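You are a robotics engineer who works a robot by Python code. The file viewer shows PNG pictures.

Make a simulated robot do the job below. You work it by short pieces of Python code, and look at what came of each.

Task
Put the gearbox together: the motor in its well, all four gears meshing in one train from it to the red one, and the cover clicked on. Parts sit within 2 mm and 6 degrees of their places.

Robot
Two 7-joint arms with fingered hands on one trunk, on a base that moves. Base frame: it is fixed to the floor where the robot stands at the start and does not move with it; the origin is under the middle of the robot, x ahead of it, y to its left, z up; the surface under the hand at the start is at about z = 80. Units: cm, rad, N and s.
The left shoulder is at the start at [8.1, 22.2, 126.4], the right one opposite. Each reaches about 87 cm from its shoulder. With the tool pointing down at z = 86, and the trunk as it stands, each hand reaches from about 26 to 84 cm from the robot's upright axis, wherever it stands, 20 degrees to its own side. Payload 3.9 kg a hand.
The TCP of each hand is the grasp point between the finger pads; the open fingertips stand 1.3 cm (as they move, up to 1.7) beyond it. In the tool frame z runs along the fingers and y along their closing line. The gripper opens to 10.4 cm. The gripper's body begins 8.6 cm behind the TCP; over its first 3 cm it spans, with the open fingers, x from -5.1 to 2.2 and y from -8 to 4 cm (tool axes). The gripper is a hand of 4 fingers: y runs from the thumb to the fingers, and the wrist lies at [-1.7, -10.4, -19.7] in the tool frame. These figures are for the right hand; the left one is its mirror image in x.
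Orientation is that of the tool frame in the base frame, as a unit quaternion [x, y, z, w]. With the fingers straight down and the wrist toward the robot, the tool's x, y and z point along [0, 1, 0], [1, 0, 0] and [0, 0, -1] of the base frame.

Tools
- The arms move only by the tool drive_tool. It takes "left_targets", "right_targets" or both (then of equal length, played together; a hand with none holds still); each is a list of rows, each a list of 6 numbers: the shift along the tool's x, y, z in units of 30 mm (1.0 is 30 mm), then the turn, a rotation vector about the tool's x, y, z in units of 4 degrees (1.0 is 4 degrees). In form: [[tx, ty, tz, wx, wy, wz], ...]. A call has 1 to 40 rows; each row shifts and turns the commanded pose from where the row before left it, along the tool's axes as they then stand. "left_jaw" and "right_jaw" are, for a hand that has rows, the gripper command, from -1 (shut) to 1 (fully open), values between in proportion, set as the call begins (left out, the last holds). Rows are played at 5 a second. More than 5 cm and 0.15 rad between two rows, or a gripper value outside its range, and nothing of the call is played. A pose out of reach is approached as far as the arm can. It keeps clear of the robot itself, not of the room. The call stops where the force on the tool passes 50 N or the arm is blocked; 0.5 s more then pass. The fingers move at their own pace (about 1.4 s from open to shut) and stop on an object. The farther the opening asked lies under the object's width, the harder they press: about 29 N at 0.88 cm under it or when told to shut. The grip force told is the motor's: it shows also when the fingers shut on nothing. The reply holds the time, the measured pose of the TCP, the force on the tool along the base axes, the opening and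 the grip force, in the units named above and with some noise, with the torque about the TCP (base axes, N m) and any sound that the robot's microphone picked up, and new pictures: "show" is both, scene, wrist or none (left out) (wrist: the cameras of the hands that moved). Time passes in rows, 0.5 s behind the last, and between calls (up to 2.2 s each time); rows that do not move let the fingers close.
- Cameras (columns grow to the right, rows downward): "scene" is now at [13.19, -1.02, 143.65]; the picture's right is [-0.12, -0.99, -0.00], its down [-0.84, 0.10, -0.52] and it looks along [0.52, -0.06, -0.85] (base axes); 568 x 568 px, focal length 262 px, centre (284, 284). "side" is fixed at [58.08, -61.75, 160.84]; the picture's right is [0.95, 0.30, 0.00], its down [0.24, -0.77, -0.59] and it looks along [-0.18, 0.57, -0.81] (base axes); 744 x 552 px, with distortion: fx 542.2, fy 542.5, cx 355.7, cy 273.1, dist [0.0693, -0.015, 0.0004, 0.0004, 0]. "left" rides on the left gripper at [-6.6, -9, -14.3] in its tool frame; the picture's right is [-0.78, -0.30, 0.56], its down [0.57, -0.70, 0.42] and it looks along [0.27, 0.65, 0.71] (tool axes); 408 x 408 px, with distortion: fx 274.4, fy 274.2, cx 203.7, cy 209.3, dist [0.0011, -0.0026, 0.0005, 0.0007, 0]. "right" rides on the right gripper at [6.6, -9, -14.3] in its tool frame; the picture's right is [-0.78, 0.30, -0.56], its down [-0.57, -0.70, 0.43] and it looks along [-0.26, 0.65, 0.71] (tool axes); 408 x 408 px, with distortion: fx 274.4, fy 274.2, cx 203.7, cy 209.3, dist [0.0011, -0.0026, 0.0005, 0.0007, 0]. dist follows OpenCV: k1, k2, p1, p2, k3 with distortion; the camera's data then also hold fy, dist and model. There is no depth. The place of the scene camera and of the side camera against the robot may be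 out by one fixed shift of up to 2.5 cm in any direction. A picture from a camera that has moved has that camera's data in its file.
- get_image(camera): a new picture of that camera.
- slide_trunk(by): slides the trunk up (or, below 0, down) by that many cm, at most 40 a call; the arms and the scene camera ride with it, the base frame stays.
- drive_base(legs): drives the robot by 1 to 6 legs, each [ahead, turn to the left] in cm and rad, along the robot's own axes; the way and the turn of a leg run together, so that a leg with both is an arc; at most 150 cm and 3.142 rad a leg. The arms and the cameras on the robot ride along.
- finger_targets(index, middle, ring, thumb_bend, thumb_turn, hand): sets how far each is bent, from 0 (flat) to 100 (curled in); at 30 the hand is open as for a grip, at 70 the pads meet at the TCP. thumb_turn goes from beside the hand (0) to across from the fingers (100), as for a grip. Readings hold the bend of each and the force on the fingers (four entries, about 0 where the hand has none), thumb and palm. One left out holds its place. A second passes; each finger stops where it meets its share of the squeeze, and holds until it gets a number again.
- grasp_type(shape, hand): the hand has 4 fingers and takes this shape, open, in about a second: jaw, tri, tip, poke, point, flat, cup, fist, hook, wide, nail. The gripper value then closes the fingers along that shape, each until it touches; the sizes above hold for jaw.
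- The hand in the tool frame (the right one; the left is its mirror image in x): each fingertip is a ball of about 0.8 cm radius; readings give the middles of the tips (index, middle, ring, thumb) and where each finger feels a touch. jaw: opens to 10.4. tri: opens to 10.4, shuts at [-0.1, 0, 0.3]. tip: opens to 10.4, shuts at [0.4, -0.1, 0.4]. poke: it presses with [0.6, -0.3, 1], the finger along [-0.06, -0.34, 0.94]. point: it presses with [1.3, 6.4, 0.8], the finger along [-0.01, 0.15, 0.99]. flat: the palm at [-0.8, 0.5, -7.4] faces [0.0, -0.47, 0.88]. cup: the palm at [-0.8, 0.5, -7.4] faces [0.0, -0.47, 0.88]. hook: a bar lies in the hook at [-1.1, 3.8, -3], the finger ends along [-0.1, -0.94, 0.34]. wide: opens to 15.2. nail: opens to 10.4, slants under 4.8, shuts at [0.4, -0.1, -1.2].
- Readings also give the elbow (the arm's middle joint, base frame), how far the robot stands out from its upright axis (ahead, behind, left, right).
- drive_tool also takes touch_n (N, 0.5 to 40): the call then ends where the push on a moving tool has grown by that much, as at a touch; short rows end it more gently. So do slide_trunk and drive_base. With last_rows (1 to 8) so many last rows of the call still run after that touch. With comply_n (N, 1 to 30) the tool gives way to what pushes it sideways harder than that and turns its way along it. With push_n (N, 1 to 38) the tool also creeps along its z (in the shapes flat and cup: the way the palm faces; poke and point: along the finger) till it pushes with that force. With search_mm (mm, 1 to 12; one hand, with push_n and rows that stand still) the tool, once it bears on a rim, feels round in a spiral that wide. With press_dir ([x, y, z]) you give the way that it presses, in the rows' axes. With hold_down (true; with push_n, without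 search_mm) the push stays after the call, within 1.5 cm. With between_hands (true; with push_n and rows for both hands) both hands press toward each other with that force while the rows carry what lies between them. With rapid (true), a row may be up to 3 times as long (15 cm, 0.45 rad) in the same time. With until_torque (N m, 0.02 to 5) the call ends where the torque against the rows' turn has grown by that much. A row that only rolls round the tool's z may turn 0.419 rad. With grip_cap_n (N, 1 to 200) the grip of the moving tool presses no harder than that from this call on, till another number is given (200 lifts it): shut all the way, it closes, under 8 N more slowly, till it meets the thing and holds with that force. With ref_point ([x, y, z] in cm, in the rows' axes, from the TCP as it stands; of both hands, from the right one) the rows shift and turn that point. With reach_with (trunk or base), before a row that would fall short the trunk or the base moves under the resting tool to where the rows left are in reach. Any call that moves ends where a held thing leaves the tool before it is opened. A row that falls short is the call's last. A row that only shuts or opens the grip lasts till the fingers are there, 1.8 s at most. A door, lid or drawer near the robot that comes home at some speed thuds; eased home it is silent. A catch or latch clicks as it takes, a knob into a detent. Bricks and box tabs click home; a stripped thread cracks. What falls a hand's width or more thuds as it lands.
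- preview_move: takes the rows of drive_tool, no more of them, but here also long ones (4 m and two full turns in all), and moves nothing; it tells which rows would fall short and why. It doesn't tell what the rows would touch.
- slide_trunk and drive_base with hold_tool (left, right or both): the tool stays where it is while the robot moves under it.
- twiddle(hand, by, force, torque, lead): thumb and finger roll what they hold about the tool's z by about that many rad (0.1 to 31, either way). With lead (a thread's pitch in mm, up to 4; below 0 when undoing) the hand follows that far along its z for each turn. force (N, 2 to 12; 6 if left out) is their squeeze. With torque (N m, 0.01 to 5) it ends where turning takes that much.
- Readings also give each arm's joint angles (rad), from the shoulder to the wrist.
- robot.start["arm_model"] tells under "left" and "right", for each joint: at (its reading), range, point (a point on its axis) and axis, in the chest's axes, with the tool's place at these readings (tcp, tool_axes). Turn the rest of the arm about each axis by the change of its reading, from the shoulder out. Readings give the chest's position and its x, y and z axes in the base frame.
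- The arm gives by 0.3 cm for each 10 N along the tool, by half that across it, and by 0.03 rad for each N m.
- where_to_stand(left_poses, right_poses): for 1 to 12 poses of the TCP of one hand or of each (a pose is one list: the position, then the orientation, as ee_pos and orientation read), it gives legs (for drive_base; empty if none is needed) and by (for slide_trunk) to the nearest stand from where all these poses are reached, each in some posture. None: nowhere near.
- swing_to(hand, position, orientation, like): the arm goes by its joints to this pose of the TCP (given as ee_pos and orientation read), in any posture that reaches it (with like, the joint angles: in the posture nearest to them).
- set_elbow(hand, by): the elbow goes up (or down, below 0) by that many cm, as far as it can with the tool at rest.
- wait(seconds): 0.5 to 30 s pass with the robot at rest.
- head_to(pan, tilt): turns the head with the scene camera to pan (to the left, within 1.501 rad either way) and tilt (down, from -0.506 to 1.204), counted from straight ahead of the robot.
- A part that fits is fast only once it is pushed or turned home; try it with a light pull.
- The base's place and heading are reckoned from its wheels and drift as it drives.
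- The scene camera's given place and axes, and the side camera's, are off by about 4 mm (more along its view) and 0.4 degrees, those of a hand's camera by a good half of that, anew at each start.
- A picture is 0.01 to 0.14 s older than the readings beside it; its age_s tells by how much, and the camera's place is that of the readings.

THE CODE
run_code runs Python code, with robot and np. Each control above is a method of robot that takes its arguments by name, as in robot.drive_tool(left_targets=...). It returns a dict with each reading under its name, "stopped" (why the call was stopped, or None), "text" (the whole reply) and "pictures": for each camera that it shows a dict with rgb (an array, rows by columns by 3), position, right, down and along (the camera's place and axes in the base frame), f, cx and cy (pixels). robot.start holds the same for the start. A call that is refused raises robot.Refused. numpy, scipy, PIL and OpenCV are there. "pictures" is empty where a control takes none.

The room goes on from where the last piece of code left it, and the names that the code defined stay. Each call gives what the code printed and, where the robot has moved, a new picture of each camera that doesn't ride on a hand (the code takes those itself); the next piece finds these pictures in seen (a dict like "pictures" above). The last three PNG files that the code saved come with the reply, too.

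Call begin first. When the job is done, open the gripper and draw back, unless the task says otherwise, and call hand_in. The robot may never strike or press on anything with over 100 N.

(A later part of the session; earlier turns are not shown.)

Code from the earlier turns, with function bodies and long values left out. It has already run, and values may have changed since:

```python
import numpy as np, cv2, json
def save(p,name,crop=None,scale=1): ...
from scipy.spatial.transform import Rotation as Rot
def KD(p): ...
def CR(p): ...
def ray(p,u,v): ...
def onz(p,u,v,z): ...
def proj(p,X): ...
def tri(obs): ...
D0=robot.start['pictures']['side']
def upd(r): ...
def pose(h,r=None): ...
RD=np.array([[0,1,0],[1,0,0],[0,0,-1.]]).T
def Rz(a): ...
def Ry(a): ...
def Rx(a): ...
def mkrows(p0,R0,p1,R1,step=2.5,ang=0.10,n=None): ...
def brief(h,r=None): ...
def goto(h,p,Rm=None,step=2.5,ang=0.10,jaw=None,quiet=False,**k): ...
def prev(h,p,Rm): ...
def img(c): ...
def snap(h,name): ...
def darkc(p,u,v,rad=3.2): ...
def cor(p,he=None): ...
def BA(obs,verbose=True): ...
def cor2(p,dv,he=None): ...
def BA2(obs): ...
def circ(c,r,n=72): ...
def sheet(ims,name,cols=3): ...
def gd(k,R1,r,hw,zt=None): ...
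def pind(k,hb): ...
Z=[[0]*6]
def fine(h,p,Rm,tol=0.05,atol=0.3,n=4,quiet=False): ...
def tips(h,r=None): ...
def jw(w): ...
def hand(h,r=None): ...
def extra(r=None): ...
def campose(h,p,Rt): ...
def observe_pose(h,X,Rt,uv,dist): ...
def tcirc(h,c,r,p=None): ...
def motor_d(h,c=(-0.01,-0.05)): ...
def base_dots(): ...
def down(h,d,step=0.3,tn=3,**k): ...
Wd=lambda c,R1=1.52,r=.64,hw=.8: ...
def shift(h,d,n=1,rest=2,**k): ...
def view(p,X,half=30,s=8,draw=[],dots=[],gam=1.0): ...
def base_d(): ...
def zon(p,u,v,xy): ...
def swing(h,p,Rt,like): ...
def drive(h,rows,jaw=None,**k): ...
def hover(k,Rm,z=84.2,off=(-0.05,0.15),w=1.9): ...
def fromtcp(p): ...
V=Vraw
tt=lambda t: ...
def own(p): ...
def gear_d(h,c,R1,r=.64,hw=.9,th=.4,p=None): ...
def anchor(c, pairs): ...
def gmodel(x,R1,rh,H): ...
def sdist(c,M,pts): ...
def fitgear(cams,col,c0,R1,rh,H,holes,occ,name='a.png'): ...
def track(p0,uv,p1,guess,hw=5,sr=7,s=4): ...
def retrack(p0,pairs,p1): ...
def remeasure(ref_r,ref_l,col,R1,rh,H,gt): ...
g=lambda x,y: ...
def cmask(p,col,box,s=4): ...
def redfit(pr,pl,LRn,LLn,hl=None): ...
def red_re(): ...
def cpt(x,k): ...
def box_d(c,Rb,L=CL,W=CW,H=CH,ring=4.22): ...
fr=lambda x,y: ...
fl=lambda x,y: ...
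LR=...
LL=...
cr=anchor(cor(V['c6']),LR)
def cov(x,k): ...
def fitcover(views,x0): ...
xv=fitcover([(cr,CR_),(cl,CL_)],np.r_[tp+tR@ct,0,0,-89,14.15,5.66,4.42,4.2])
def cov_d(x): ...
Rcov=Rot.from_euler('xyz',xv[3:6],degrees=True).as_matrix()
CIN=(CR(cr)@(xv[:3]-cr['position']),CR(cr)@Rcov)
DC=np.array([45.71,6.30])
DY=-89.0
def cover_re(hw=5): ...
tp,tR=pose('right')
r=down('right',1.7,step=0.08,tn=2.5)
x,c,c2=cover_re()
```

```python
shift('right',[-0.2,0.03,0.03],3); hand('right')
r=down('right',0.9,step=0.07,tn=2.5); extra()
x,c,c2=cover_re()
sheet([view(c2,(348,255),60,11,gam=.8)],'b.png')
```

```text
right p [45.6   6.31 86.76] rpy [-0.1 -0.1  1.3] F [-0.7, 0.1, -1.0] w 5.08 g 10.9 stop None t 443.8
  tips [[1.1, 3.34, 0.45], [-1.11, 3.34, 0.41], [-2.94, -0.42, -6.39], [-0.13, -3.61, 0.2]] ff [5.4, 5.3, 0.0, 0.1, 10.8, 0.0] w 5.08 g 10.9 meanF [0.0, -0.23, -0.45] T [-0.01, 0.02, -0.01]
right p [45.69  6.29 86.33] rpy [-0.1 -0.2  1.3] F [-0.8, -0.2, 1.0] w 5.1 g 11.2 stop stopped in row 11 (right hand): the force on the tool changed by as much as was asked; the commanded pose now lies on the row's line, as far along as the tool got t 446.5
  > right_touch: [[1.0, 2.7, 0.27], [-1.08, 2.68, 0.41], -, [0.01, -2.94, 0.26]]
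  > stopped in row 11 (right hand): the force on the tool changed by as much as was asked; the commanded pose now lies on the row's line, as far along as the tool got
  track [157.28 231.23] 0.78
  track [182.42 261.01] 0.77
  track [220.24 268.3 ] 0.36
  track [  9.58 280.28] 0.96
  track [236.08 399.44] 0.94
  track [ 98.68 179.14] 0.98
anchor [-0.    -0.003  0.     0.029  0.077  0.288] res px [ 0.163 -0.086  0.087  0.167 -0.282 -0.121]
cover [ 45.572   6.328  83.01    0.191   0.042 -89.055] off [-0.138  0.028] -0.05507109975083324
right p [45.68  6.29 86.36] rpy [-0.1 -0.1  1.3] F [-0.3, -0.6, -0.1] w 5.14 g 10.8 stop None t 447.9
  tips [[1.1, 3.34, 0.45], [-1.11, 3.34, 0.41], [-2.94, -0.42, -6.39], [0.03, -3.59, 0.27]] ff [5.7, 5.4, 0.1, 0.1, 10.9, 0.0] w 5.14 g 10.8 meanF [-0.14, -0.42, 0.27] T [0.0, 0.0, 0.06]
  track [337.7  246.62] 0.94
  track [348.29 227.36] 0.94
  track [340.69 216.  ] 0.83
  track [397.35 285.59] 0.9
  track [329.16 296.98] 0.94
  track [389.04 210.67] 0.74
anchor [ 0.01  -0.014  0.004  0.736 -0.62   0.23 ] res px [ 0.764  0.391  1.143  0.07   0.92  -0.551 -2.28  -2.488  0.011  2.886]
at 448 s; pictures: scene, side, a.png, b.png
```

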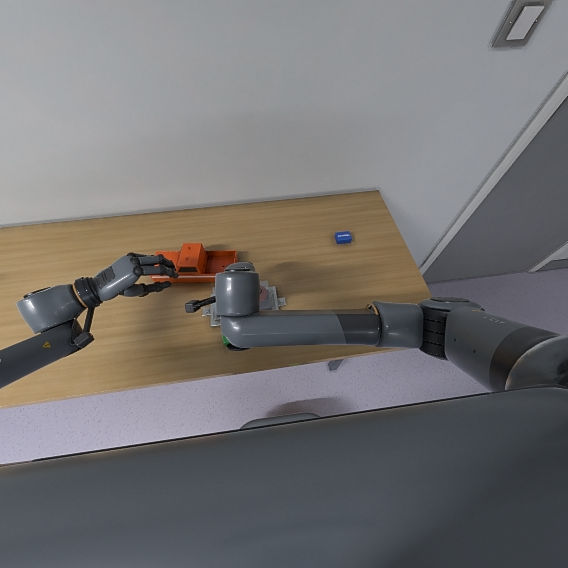

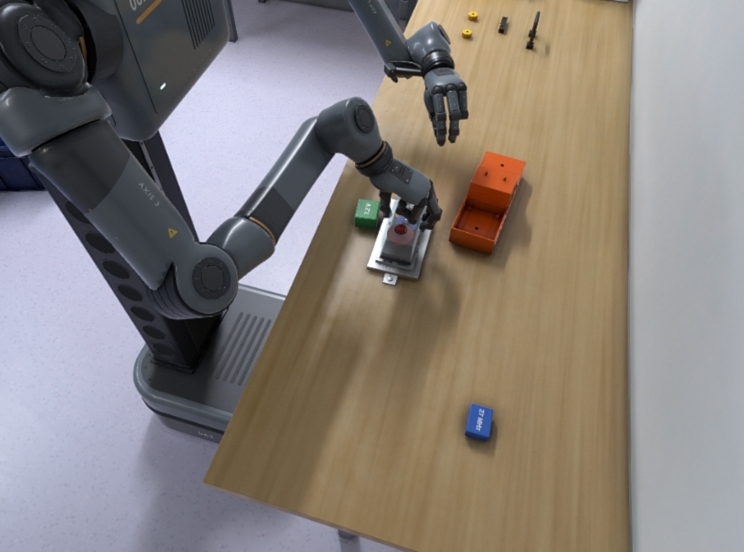

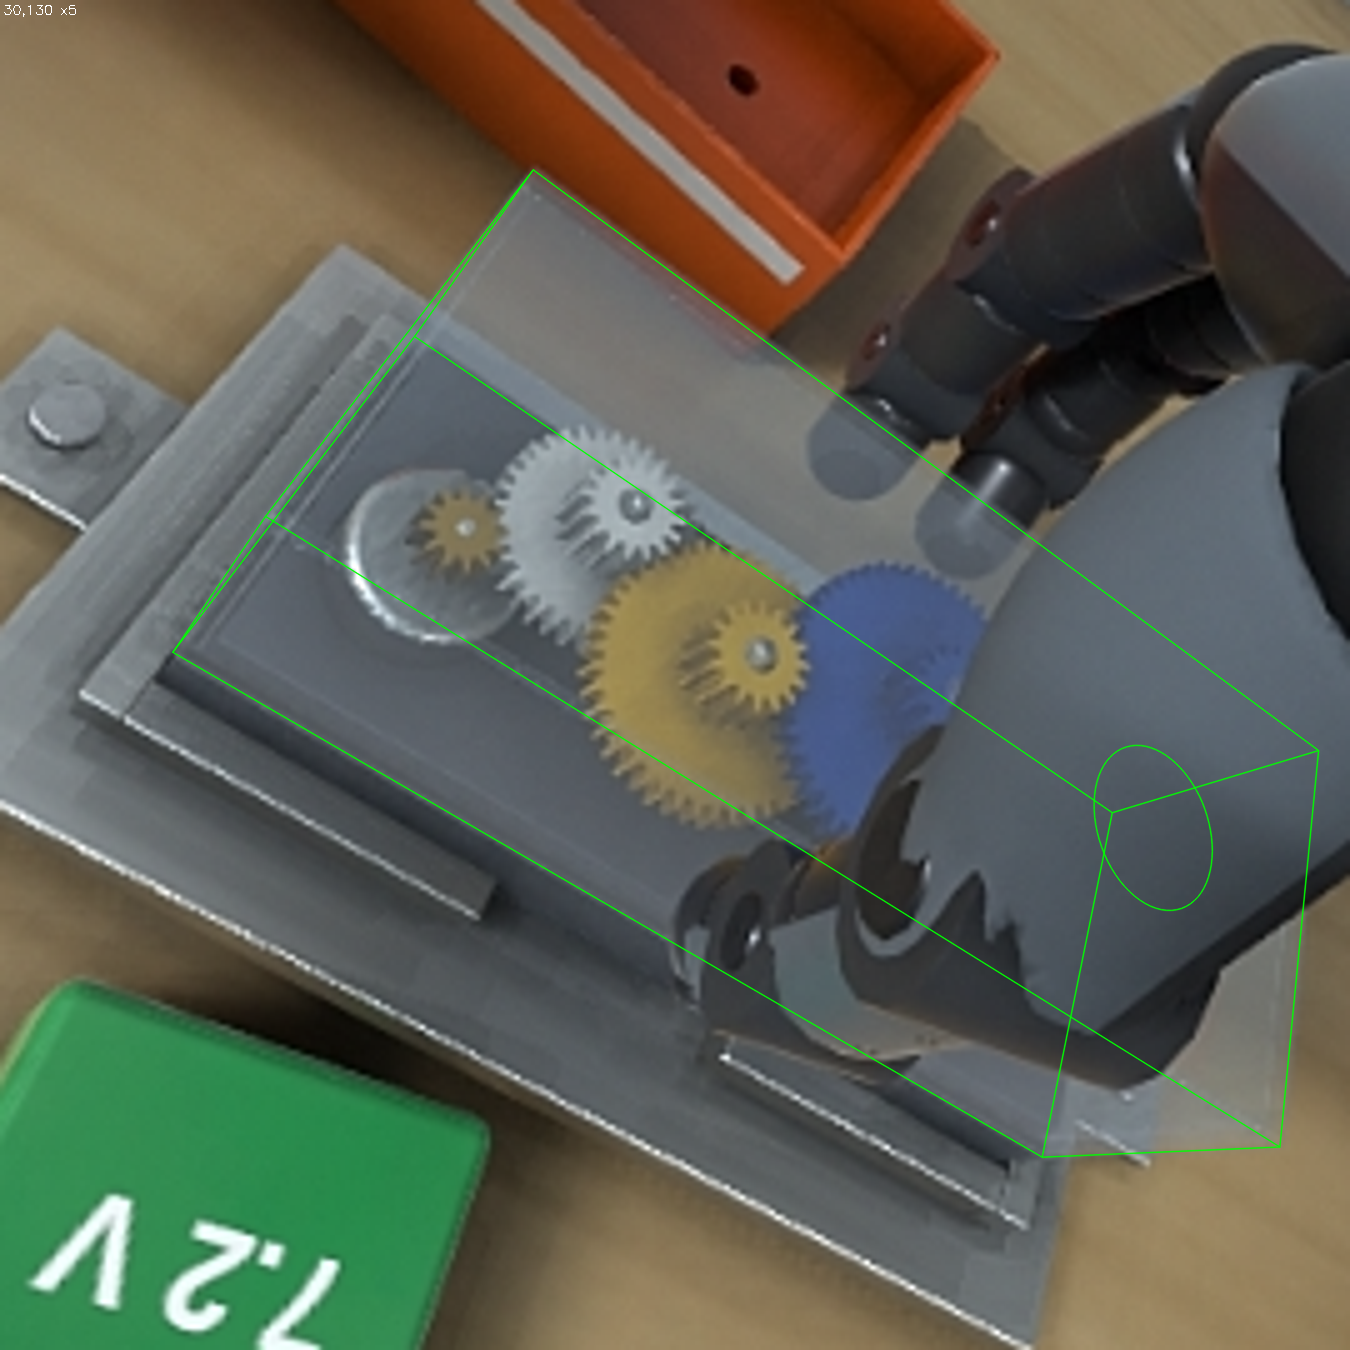

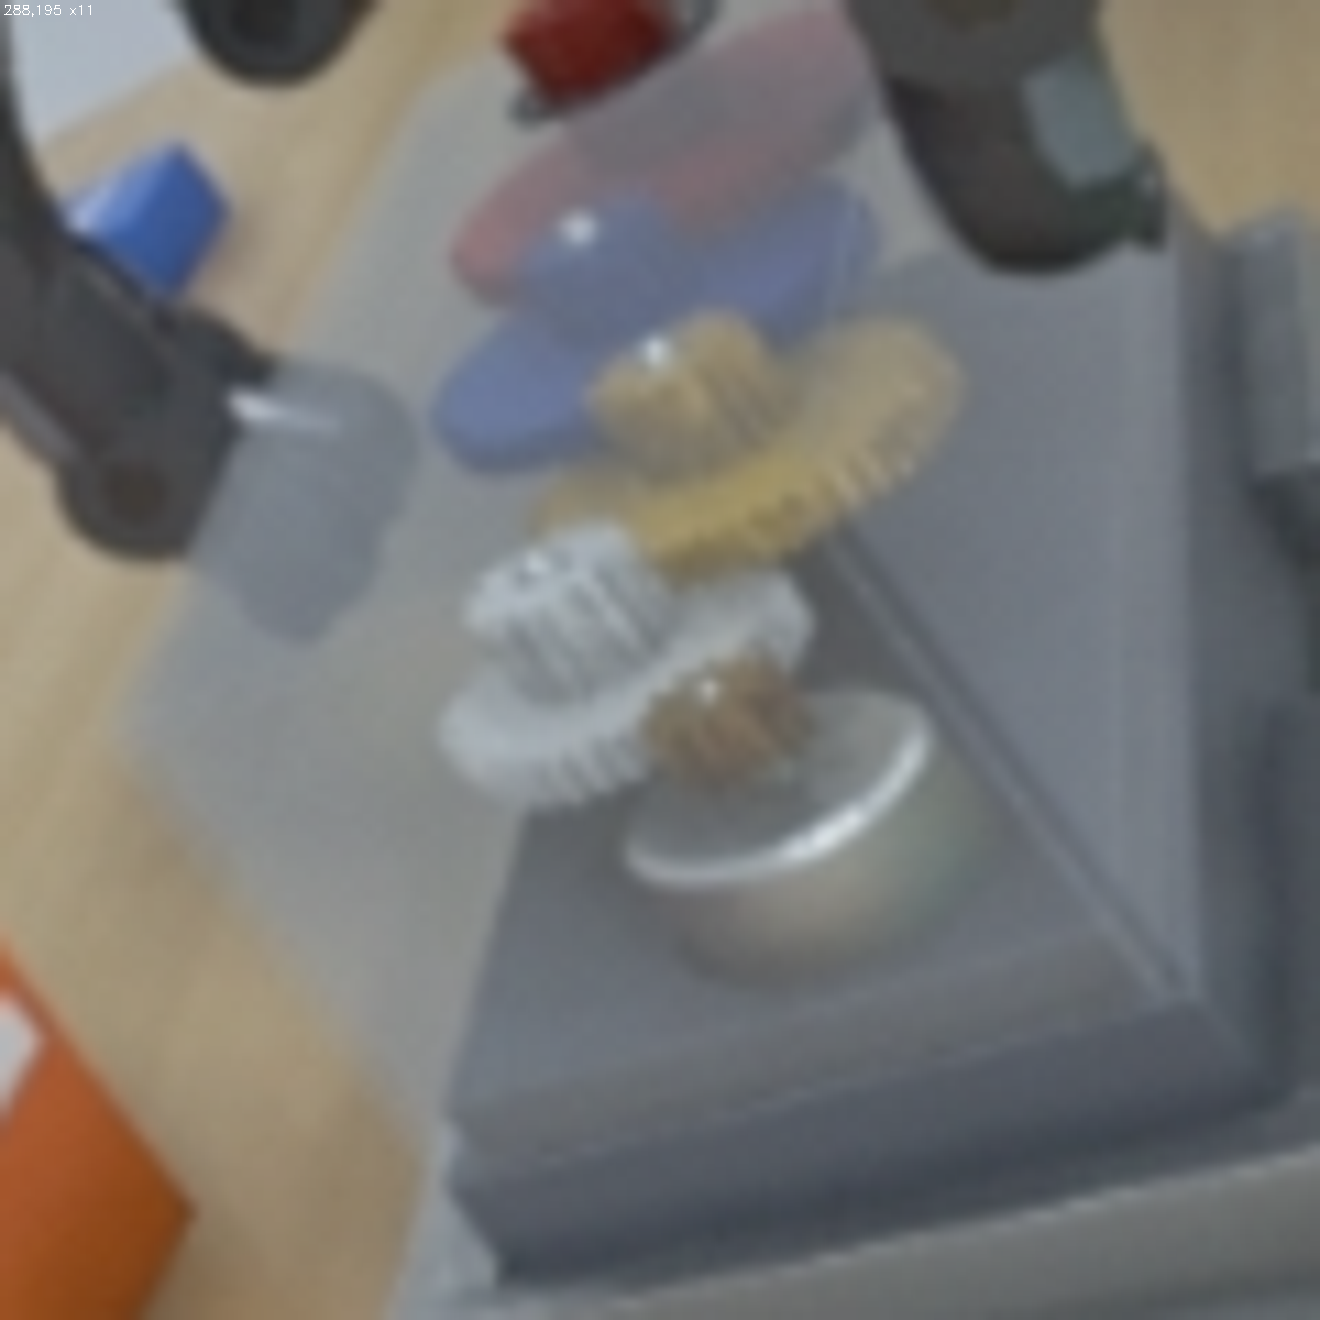

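```python
r=drive('right',Z*6,push_n=8); brief('right'); hand('right'); print(r['text'][-900:])
```

```text
!! heard: snap
right p [45.69  6.29 86.29] rpy [-0.  -0.2  1.3] F [-0.6, -2.0, 8.1] w 5.19 g 10.6 stop None t 449.6
  tips [[1.1, 3.34, 0.45], [-1.11, 3.34, 0.41], [-2.94, -0.42, -6.39], [0.03, -3.59, 0.27]] ff [4.9, 5.0, 0.1, 0.0, 11.1, 0.0] w 5.19 g 10.6 meanF [-0.49, -1.76, 6.03] T [-0.01, 0.05, -0.01]
rce: [-0.6, -2.0, 8.1]
right_mean force: [-0.49, -1.76, 6.03]
right_ft_torque: [-0.01, 0.05, -0.01]
right_gripper_width: 5.19
right_grasp_force: 10.6
right_shape: tri
right_bend: [51.0, 51.0, 100.0, 49.0, 100.0]
right_finger forces: [4.9, 5.0, 0.1, 0.0, 11.1, 0.0]
right_fingertips: [[1.1, 3.34, 0.45], [-1.11, 3.34, 0.41], [-2.94, -0.42, -6.39], [0.03, -3.59, 0.27]]
right_touch: [[1.0, 2.7, 0.42], [-1.08, 2.66, 0.42], -, [-0.01, -3.0, 0.3]]
right_joint angles: [0.588, 0.379, -1.297, 1.845, 0.009, -1.506, 1.459]
right_elbow: [24.77, -28.68, 104.16]
right joints allow a turn about the tool's z of: [0.873, -4.363]
trunk travel left (down, up): [-71.9, 22.1]
robot x, y, heading: [-0.06, 0.14, -0.001]
stands out: [52.5, 23.5, 56.0, 34.3]
chest position: [-0.1, -0.1, 126.65]
chest axes: [[1.0, 0.0, 0.0007], [0.0, 1.0, 0.0003], [-0.0007, -0.0003, 1.0]]
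head pan, tilt: [-0.124, 1.018]
heard: snap
at 450 s; pictures: scene, side
```

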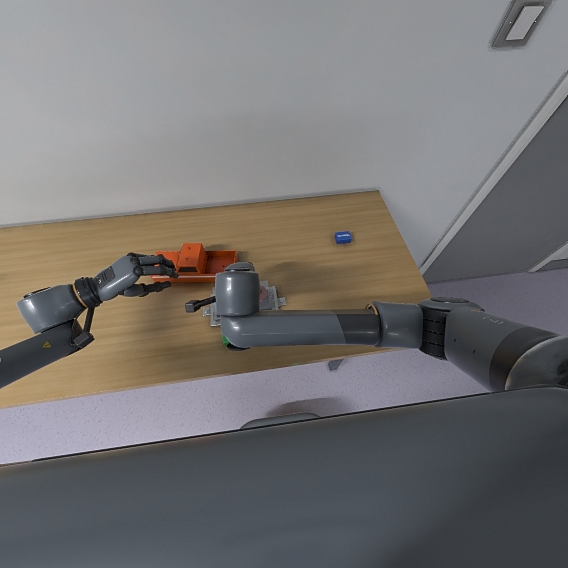

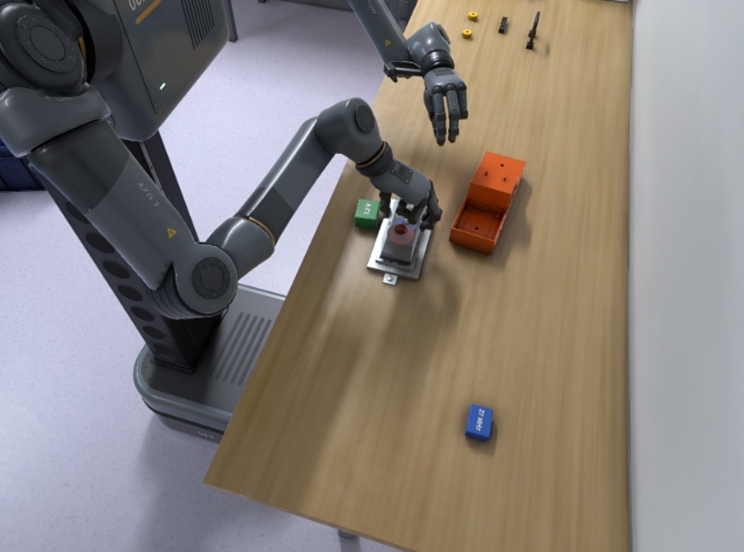

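```python
r=down('right',-0.2,step=0.1,tn=None); hand('right')
r=drive('right',Z*4,jw(7.6)); hand('right'); brief('right')
r=down('right',-2.5,step=0.5,tn=None); r=down('right',-4,step=1,tn=None)
r=upd(robot.grasp_type(shape='poke',hand='right')); upd(robot.wait(seconds=0.5))
Rp=Rz(15)@RD; ti=np.array([0.7,-0.05,0.35])
for xy in [(45.55,11.0),(45.75,4.3)]:
    t=np.array([*xy,89.0])-Rp@ti
    goto('right',t+[0,0,2.5],Rp,step=1.5); goto('right',t,Rp,step=0.6,touch_n=3)
    r=down('right',1.6,step=0.15,tn=2.5); hand('right'); extra(); print('tip',tips('right')[0])
    if r['stopped']:
        r=drive('right',Z*6,push_n=11); brief('right'); hand('right'); extra(); print('tip',tips('right')[0])
    r=down('right',-3.5,step=0.8,tn=None)
```

```text
right p [45.74  6.32 86.3 ] rpy [-0.1 -0.1  1.3] F [-2.1, -2.3, 4.9] w 5.18 g 11.2 stop None t 450.5
  tips [[1.03, 3.19, 0.41], [-1.07, 3.18, 0.47], [-2.94, -0.42, -6.39], [0.03, -3.59, 0.27]] ff [5.2, 5.0, 0.1, 0.0, 12.4, 0.1] w 5.18 g 11.2 meanF None T [-0.04, 0.09, -0.07]
  tips [[1.13, 4.52, 0.43], [-1.11, 4.57, 0.4], [-3.06, -0.73, -5.43], [-0.08, -4.67, 0.38]] ff [0.1, 0.1, 0.0, 0.0, 0.1, 0.0] w 7.67 g 0.1 meanF [-0.22, -0.04, 0.0] T [0.02, 0.04, -0.01]
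right p [45.74  6.31 86.34] rpy [-0.1 -0.1  1.3] F [-0.5, 1.0, 0.3] w 7.67 g 0.1 stop None t 453.1
right p [45.71  6.28 88.76] rpy [-0.1 -0.2  1.3] F [-0.7, 0.2, 0.1] w 7.67 g 0.0 stop None t 454.5
right p [45.51  6.36 92.8 ] rpy [-0.2 -0.2  1.3] F [0.5, -0.8, -0.2] w 7.67 g 0.1 stop None t 455.8
right p [45.93 10.37 91.63] rpy [-0.2 -0.1 15. ] F [0.4, -0.4, -0.1] w 0.03 g 0.0 stop None t 459.1
right p [45.66 10.42 89.31] rpy [ 0.3  0.2 15. ] F [0.5, 0.1, 0.3] w 0.03 g 0.1 stop None t 460.6
right p [45.64 10.35 88.53] rpy [ 0.3  0.2 15. ] F [0.1, 0.3, 1.2] w 0.03 g 0.0 stop stopped in row 8 (right hand): the force on the tool changed by as much as was asked; the commanded pose now lies on the row's line, as far along as the tool got t 462.7
  tips [[0.68, 0.01, 0.28], [-1.14, -0.41, -4.57], [-2.93, -0.71, -5.38], [0.7, -0.25, -4.01]] ff [0.4, 0.0, 0.0, 0.0, 0.1, 0.0] w 0.03 g 0.0 meanF None T [0.02, 0.0, -0.01]
  > right_touch: [[1.07, 0.32, 1.23], -, -, -]
  > stopped in row 8 (right hand): the force on the tool changed by as much as was asked; the commanded pose now lies on the row's line, as far along as the tool got
tip [45.473 11.011 88.253]
right p [45.59 10.48 88.34] rpy [ 0.4 -0.4 14.7] F [2.8, -0.4, 10.7] w 0.03 g 0.1 stop None t 464.1
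  tips [[0.68, 0.01, 0.28], [-1.14, -0.41, -4.57], [-2.93, -0.71, -5.38], [0.56, -0.4, -3.96]] ff [10.8, 0.1, 0.1, 0.0, 0.0, 0.0] w 0.03 g 0.1 meanF [2.3, -0.83, 8.76] T [0.12, -0.02, 0.0]
  > right_touch: [[0.97, 0.3, 1.13], -, -, -]
tip [45.428 11.143 88.065]
right p [45.38 10.43 91.37] rpy [ 0.2  0.3 14.9] F [0.4, 1.1, -0.3] w 0.03 g 0.1 stop None t 465.7
right p [46.01  3.67 91.9 ] rpy [ 0.1 -0.2 15. ] F [-1.0, 0.5, -1.2] w 0.03 g 0.1 stop None t 467.1
right p [46.03  3.74 89.24] rpy [-0.  -0.2 15. ] F [-0.8, -0.4, -0.3] w 0.03 g 0.1 stop None t 468.5
right p [46.1   3.55 88.57] rpy [-0.4 -0.  14.9] F [-0.2, 0.3, 0.4] w 0.03 g 0.0 stop stopped in row 7 (right hand): the force on the tool changed by as much as was asked; the commanded pose now lies on the row's line, as far along as the tool got t 470.4
  tips [[0.68, 0.01, 0.28], [-1.14, -0.41, -4.57], [-2.93, -0.71, -5.38], [0.56, -0.4, -3.96]] ff [0.5, 0.0, 0.0, 0.0, 0.0, 0.0] w 0.03 g 0.0 meanF None T [0.03, -0.01, -0.02]
  > right_touch: [[1.09, 0.26, 1.07], -, -, -]
  > stopped in row 7 (right hand): the force on the tool changed by as much as was asked; the commanded pose now lies on the row's line, as far along as the tool got
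tip [45.936  4.208 88.285]
right p [45.97  3.46 88.44] rpy [-0.1 -0.5 15. ] F [2.2, -0.3, 11.7] w 0.03 g 0.1 stop None t 471.8
  tips [[0.68, 0.01, 0.28], [-1.14, -0.41, -4.57], [-2.93, -0.71, -5.38], [0.56, -0.4, -3.96]] ff [10.6, 0.0, 0.0, 0.0, 0.0, 0.0] w 0.03 g 0.1 meanF [2.27, 0.4, 8.86] T [0.16, -0.03, -0.01]
  > right_touch: [[1.09, 0.3, 1.13], -, -, -]
tip [45.807  4.12  88.159]
right p [45.89  3.5  91.37] rpy [-0.3  0.  15. ] F [0.5, 0.4, -0.3] w 0.03 g 0.0 stop None t 473.2
at 473 s; pictures: scene, side
```

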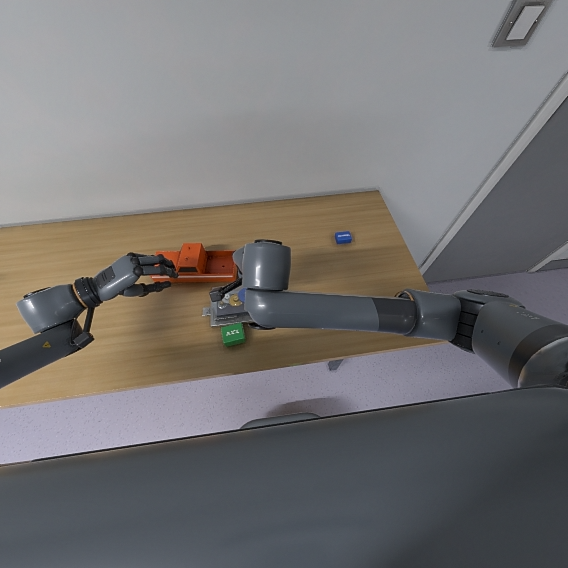

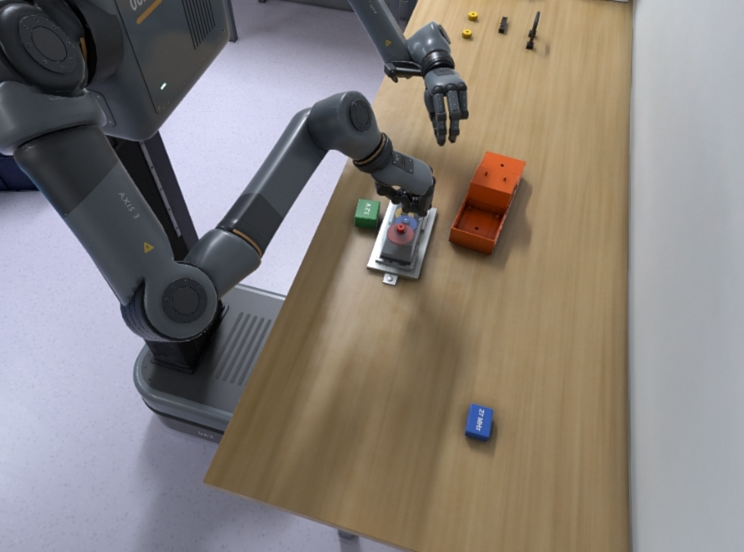

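```python
goto('right',[46,0,96],Rz(10)@RD); upd(robot.grasp_type(shape='tri',hand='right'))
goto('right',[45,0,96],Rz(10)@Ry(-25)@RD,jaw=jw(2))
RF=Rz(12)@Ry(-45)@RD; PF=np.array([40.0,2.5,92.5]); print(prev('right',PF,RF)[:80])
goto('right',PF,RF)
pr=snap('right','z1'); pl=snap('left','z1l')
sheet([view(cor(pr),[45.5,6.3,84.5],110,6)],'a.png'); sheet([view(cor(pl),[45.5,7.5,85],75,8,gam=.85)],'b.png')
```

```text
right p [45.89 -0.07 96.09] rpy [ 0.3 -0.4 10.1] F [-0.2, -0.6, -0.4] w 0.03 g 0.0 stop None t 474.2
right p [45.01 -0.13 95.79] rpy [ -0.2 -24.7  10.2] F [-1.2, 0.3, -0.1] w 2.44 g 0.0 stop None t 476.7
every row is in reach
right fingertips at the last pose, as now bent (base frame
right p [39.86  2.54 92.79] rpy [ -0.1 -45.2  11.8] F [-0.3, 0.1, 0.5] w 2.25 g 0.1 stop None t 478.0
at 479 s; pictures: scene, side, a.png, b.png
```

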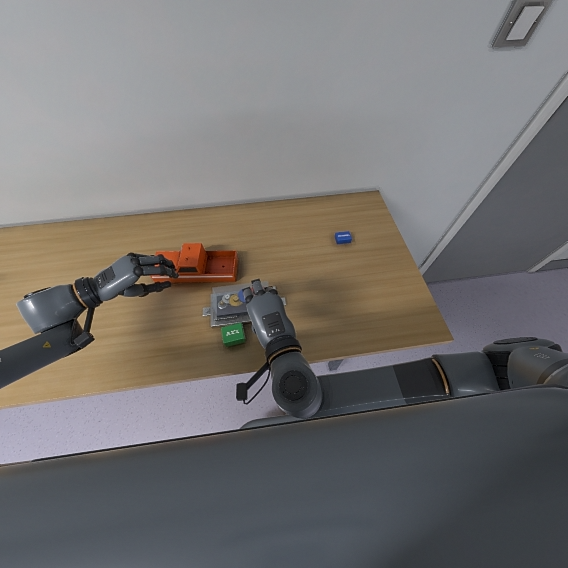

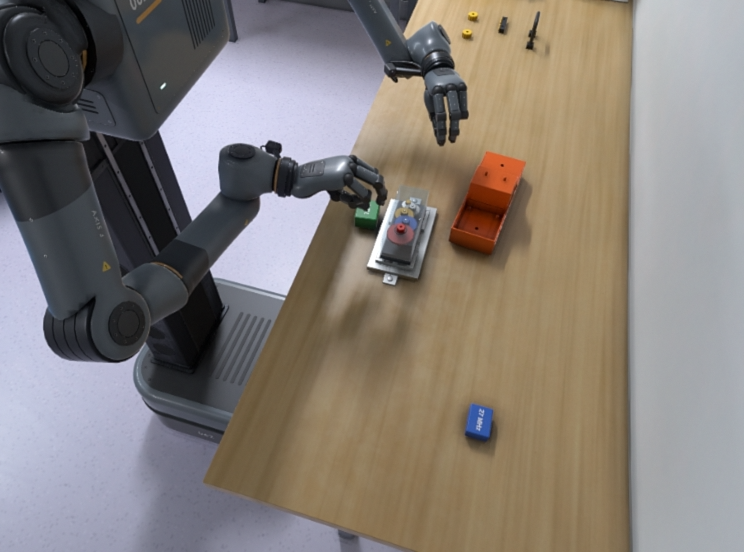

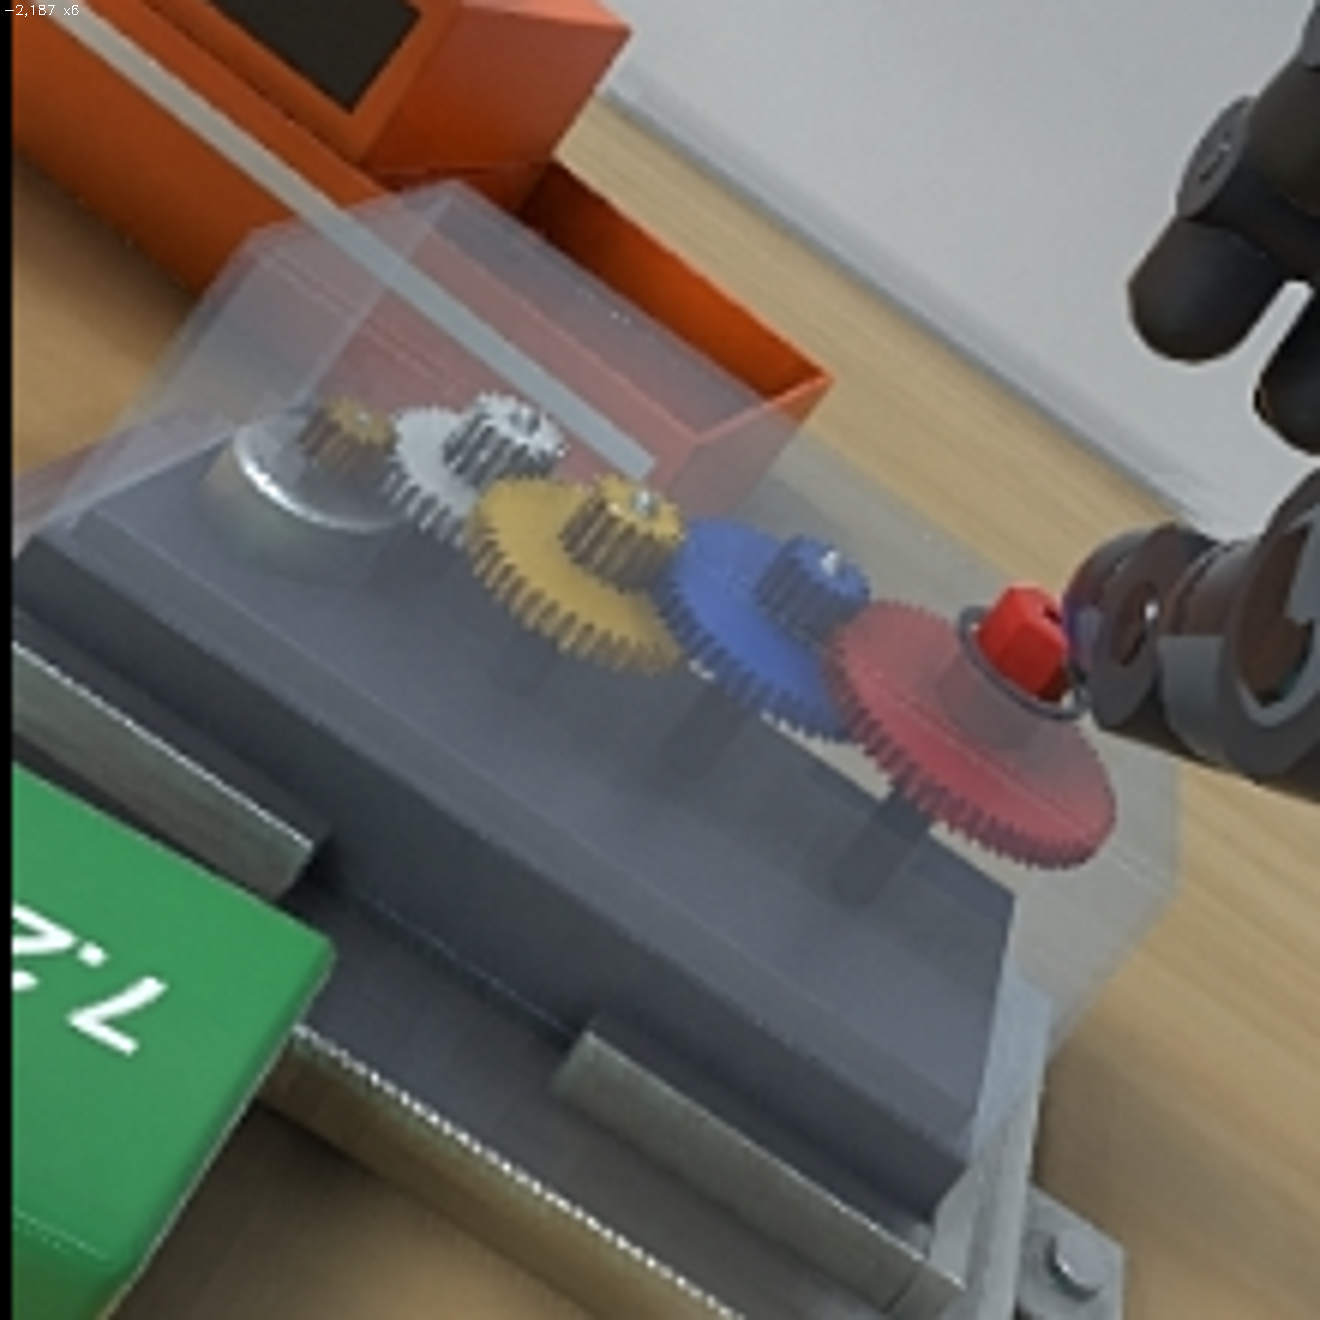

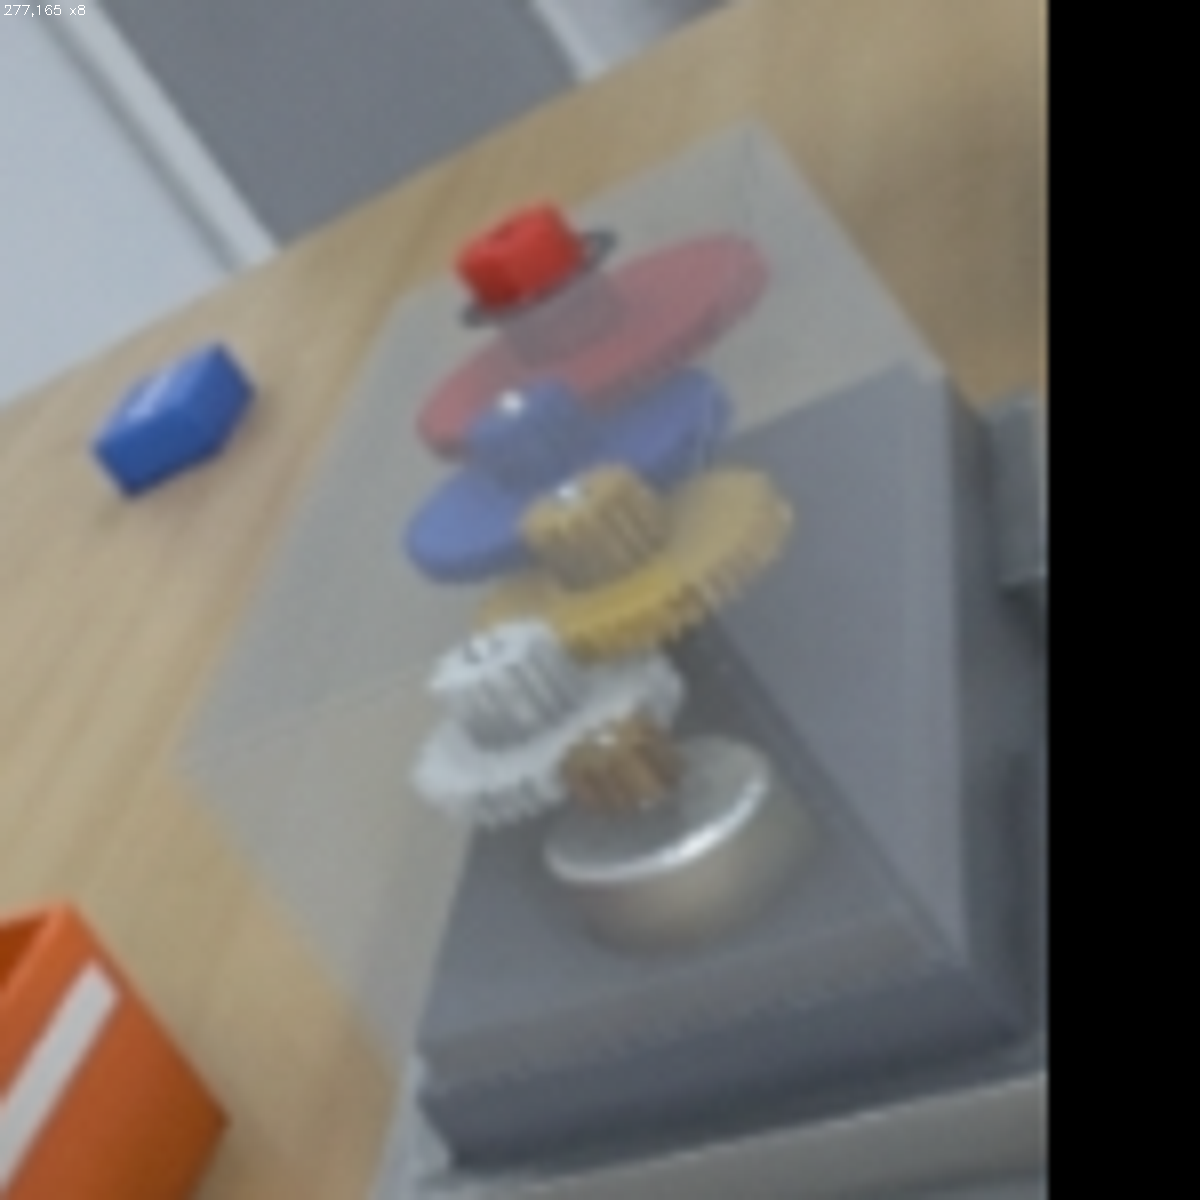

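```python
goto('right',[44,-4,99],Rz(10)@Ry(-25)@RD); goto('right',[47,-24,103],Rz(15)@RD)
upd(robot.grasp_type(shape='jaw',hand='right')); drive('right',Z*2,1)
p0,R0=pose('left'); goto('left',p0+[-1,8,8],R0)
upd(robot.grasp_type(shape='jaw',hand='left')); drive('left',Z*2,1)
upd(robot.wait(seconds=2)); brief('left'); brief('right')
sheet([view(D0,(420,290),150,2),view(img('side'),(420,290),150,2)],'a.png')
```

```text
right p [44.32 -3.84 99.13] rpy [  0.1 -25.   10.3] F [-0.3, 0.6, 0.4] w 2.25 g 0.2 stop None t 480.7
right p [ 46.88 -24.17 102.86] rpy [ 0.2 -0.  15.1] F [0.3, 0.6, -0.2] w 2.25 g 0.0 stop None t 482.9
left p [ 47.32  29.77 100.85] rpy [ -0.2 -47.7 -63.9] F [0.2, -0.7, 1.4] w 1.98 g 0.1 stop None t 485.8
left p [ 47.33  29.73 100.82] rpy [ -0.2 -47.7 -63.9] F [-0.4, 0.5, 0.3] w 9.48 g 0.0 stop None t 489.4
right p [ 46.9  -24.12 102.84] rpy [ 0.2 -0.  15.1] F [1.0, 0.2, -0.3] w 10.35 g 0.1 stop None t 489.4
at 490 s; pictures: scene, side, a.png
```

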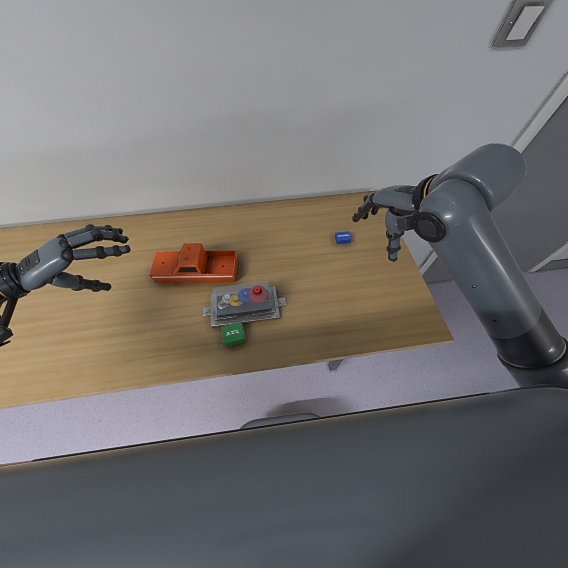

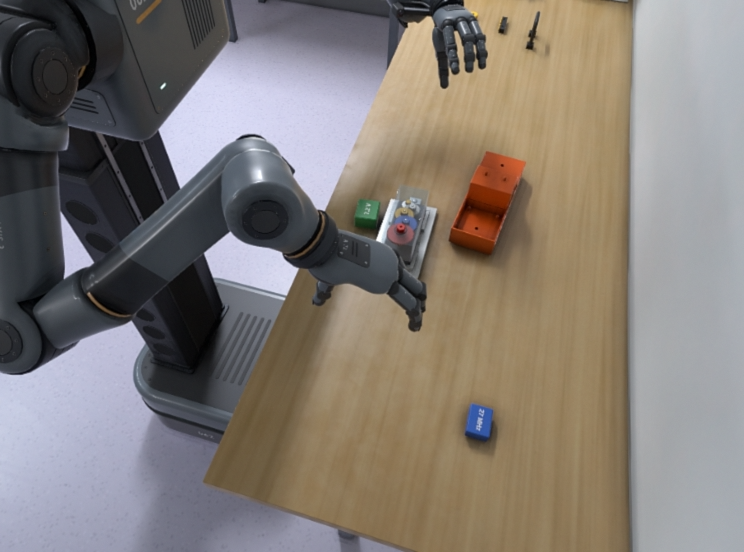

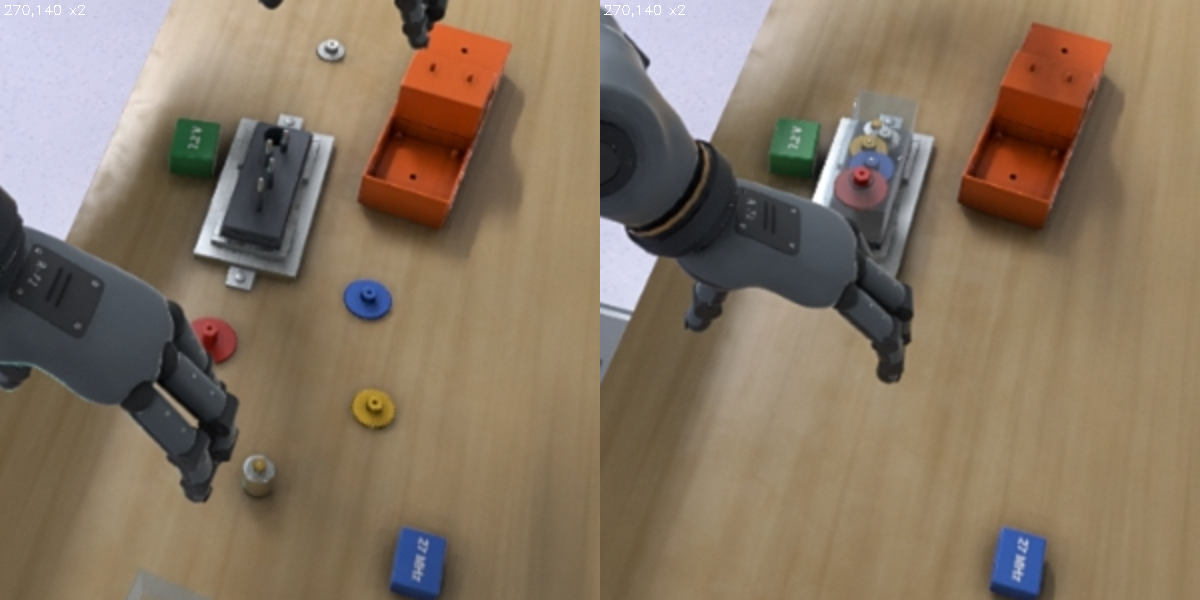

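```python
from PIL import Image
r = robot.get_image(camera="side")
p = r["pictures"]["side"]["rgb"]
Image.fromarray(np.asarray(p).astype(np.uint8)).resize((1488,1104), Image.LANCZOS).save("final_side.png")
r2 = robot.get_image(camera="scene")
p2 = r2["pictures"]["scene"]["rgb"]
Image.fromarray(np.asarray(p2).astype(np.uint8)).resize((1136,1136), Image.LANCZOS).save("final_scene.png")
print(r2["text"][:1500])
```

```text
taken
at 493 s; pictures: final_side.png, final_scene.png
```

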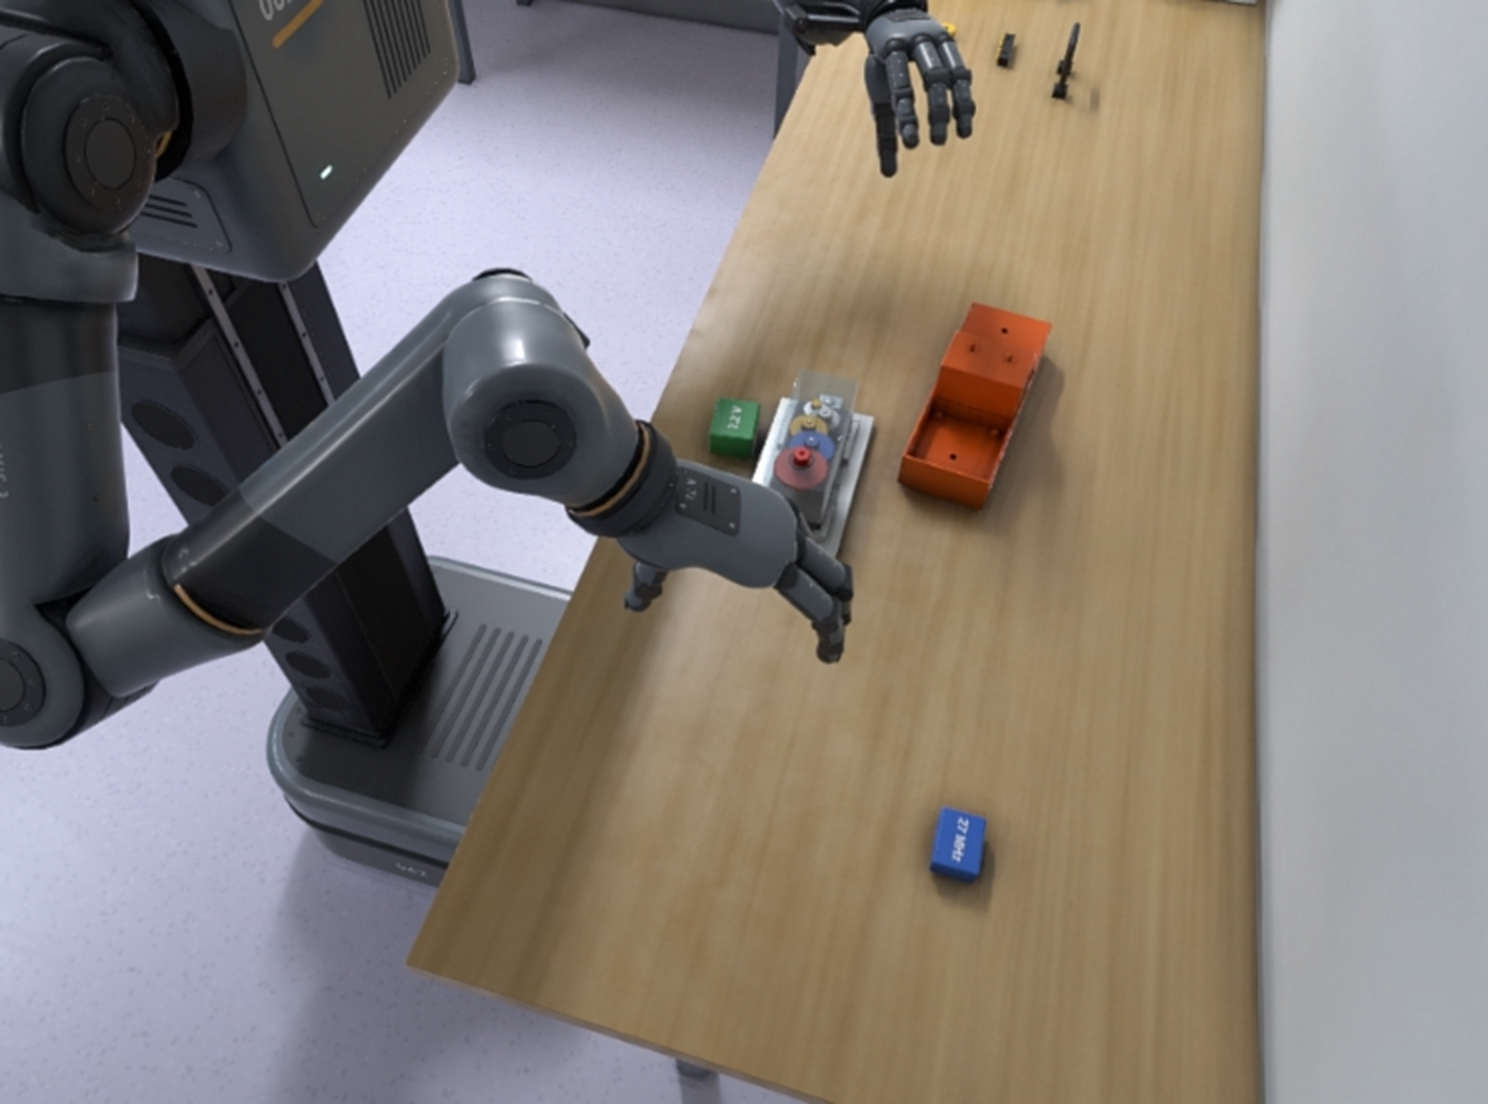

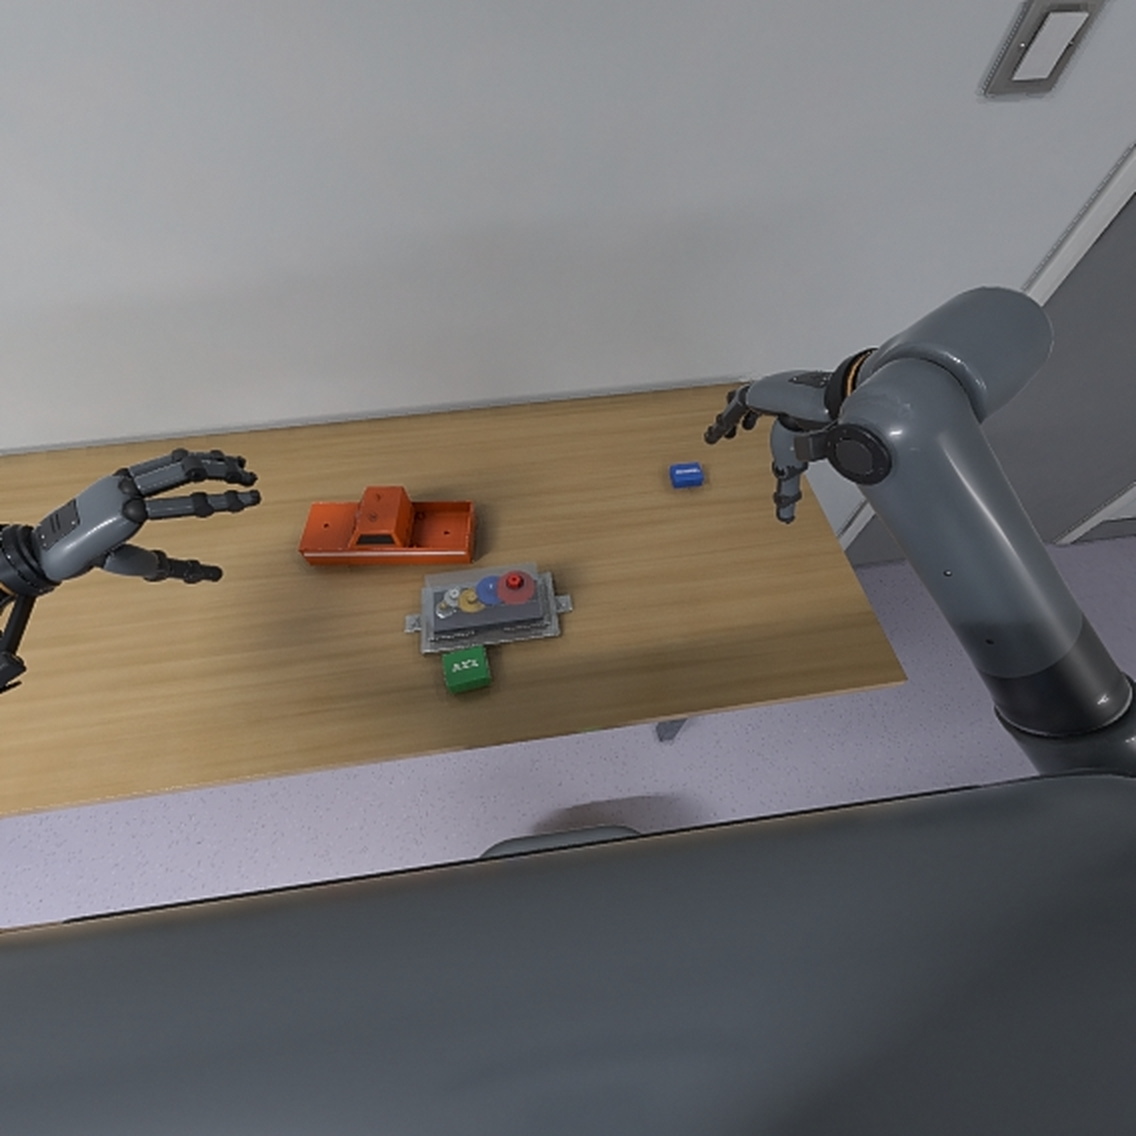

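Request:
hand_in()

```text
Handed in.
```

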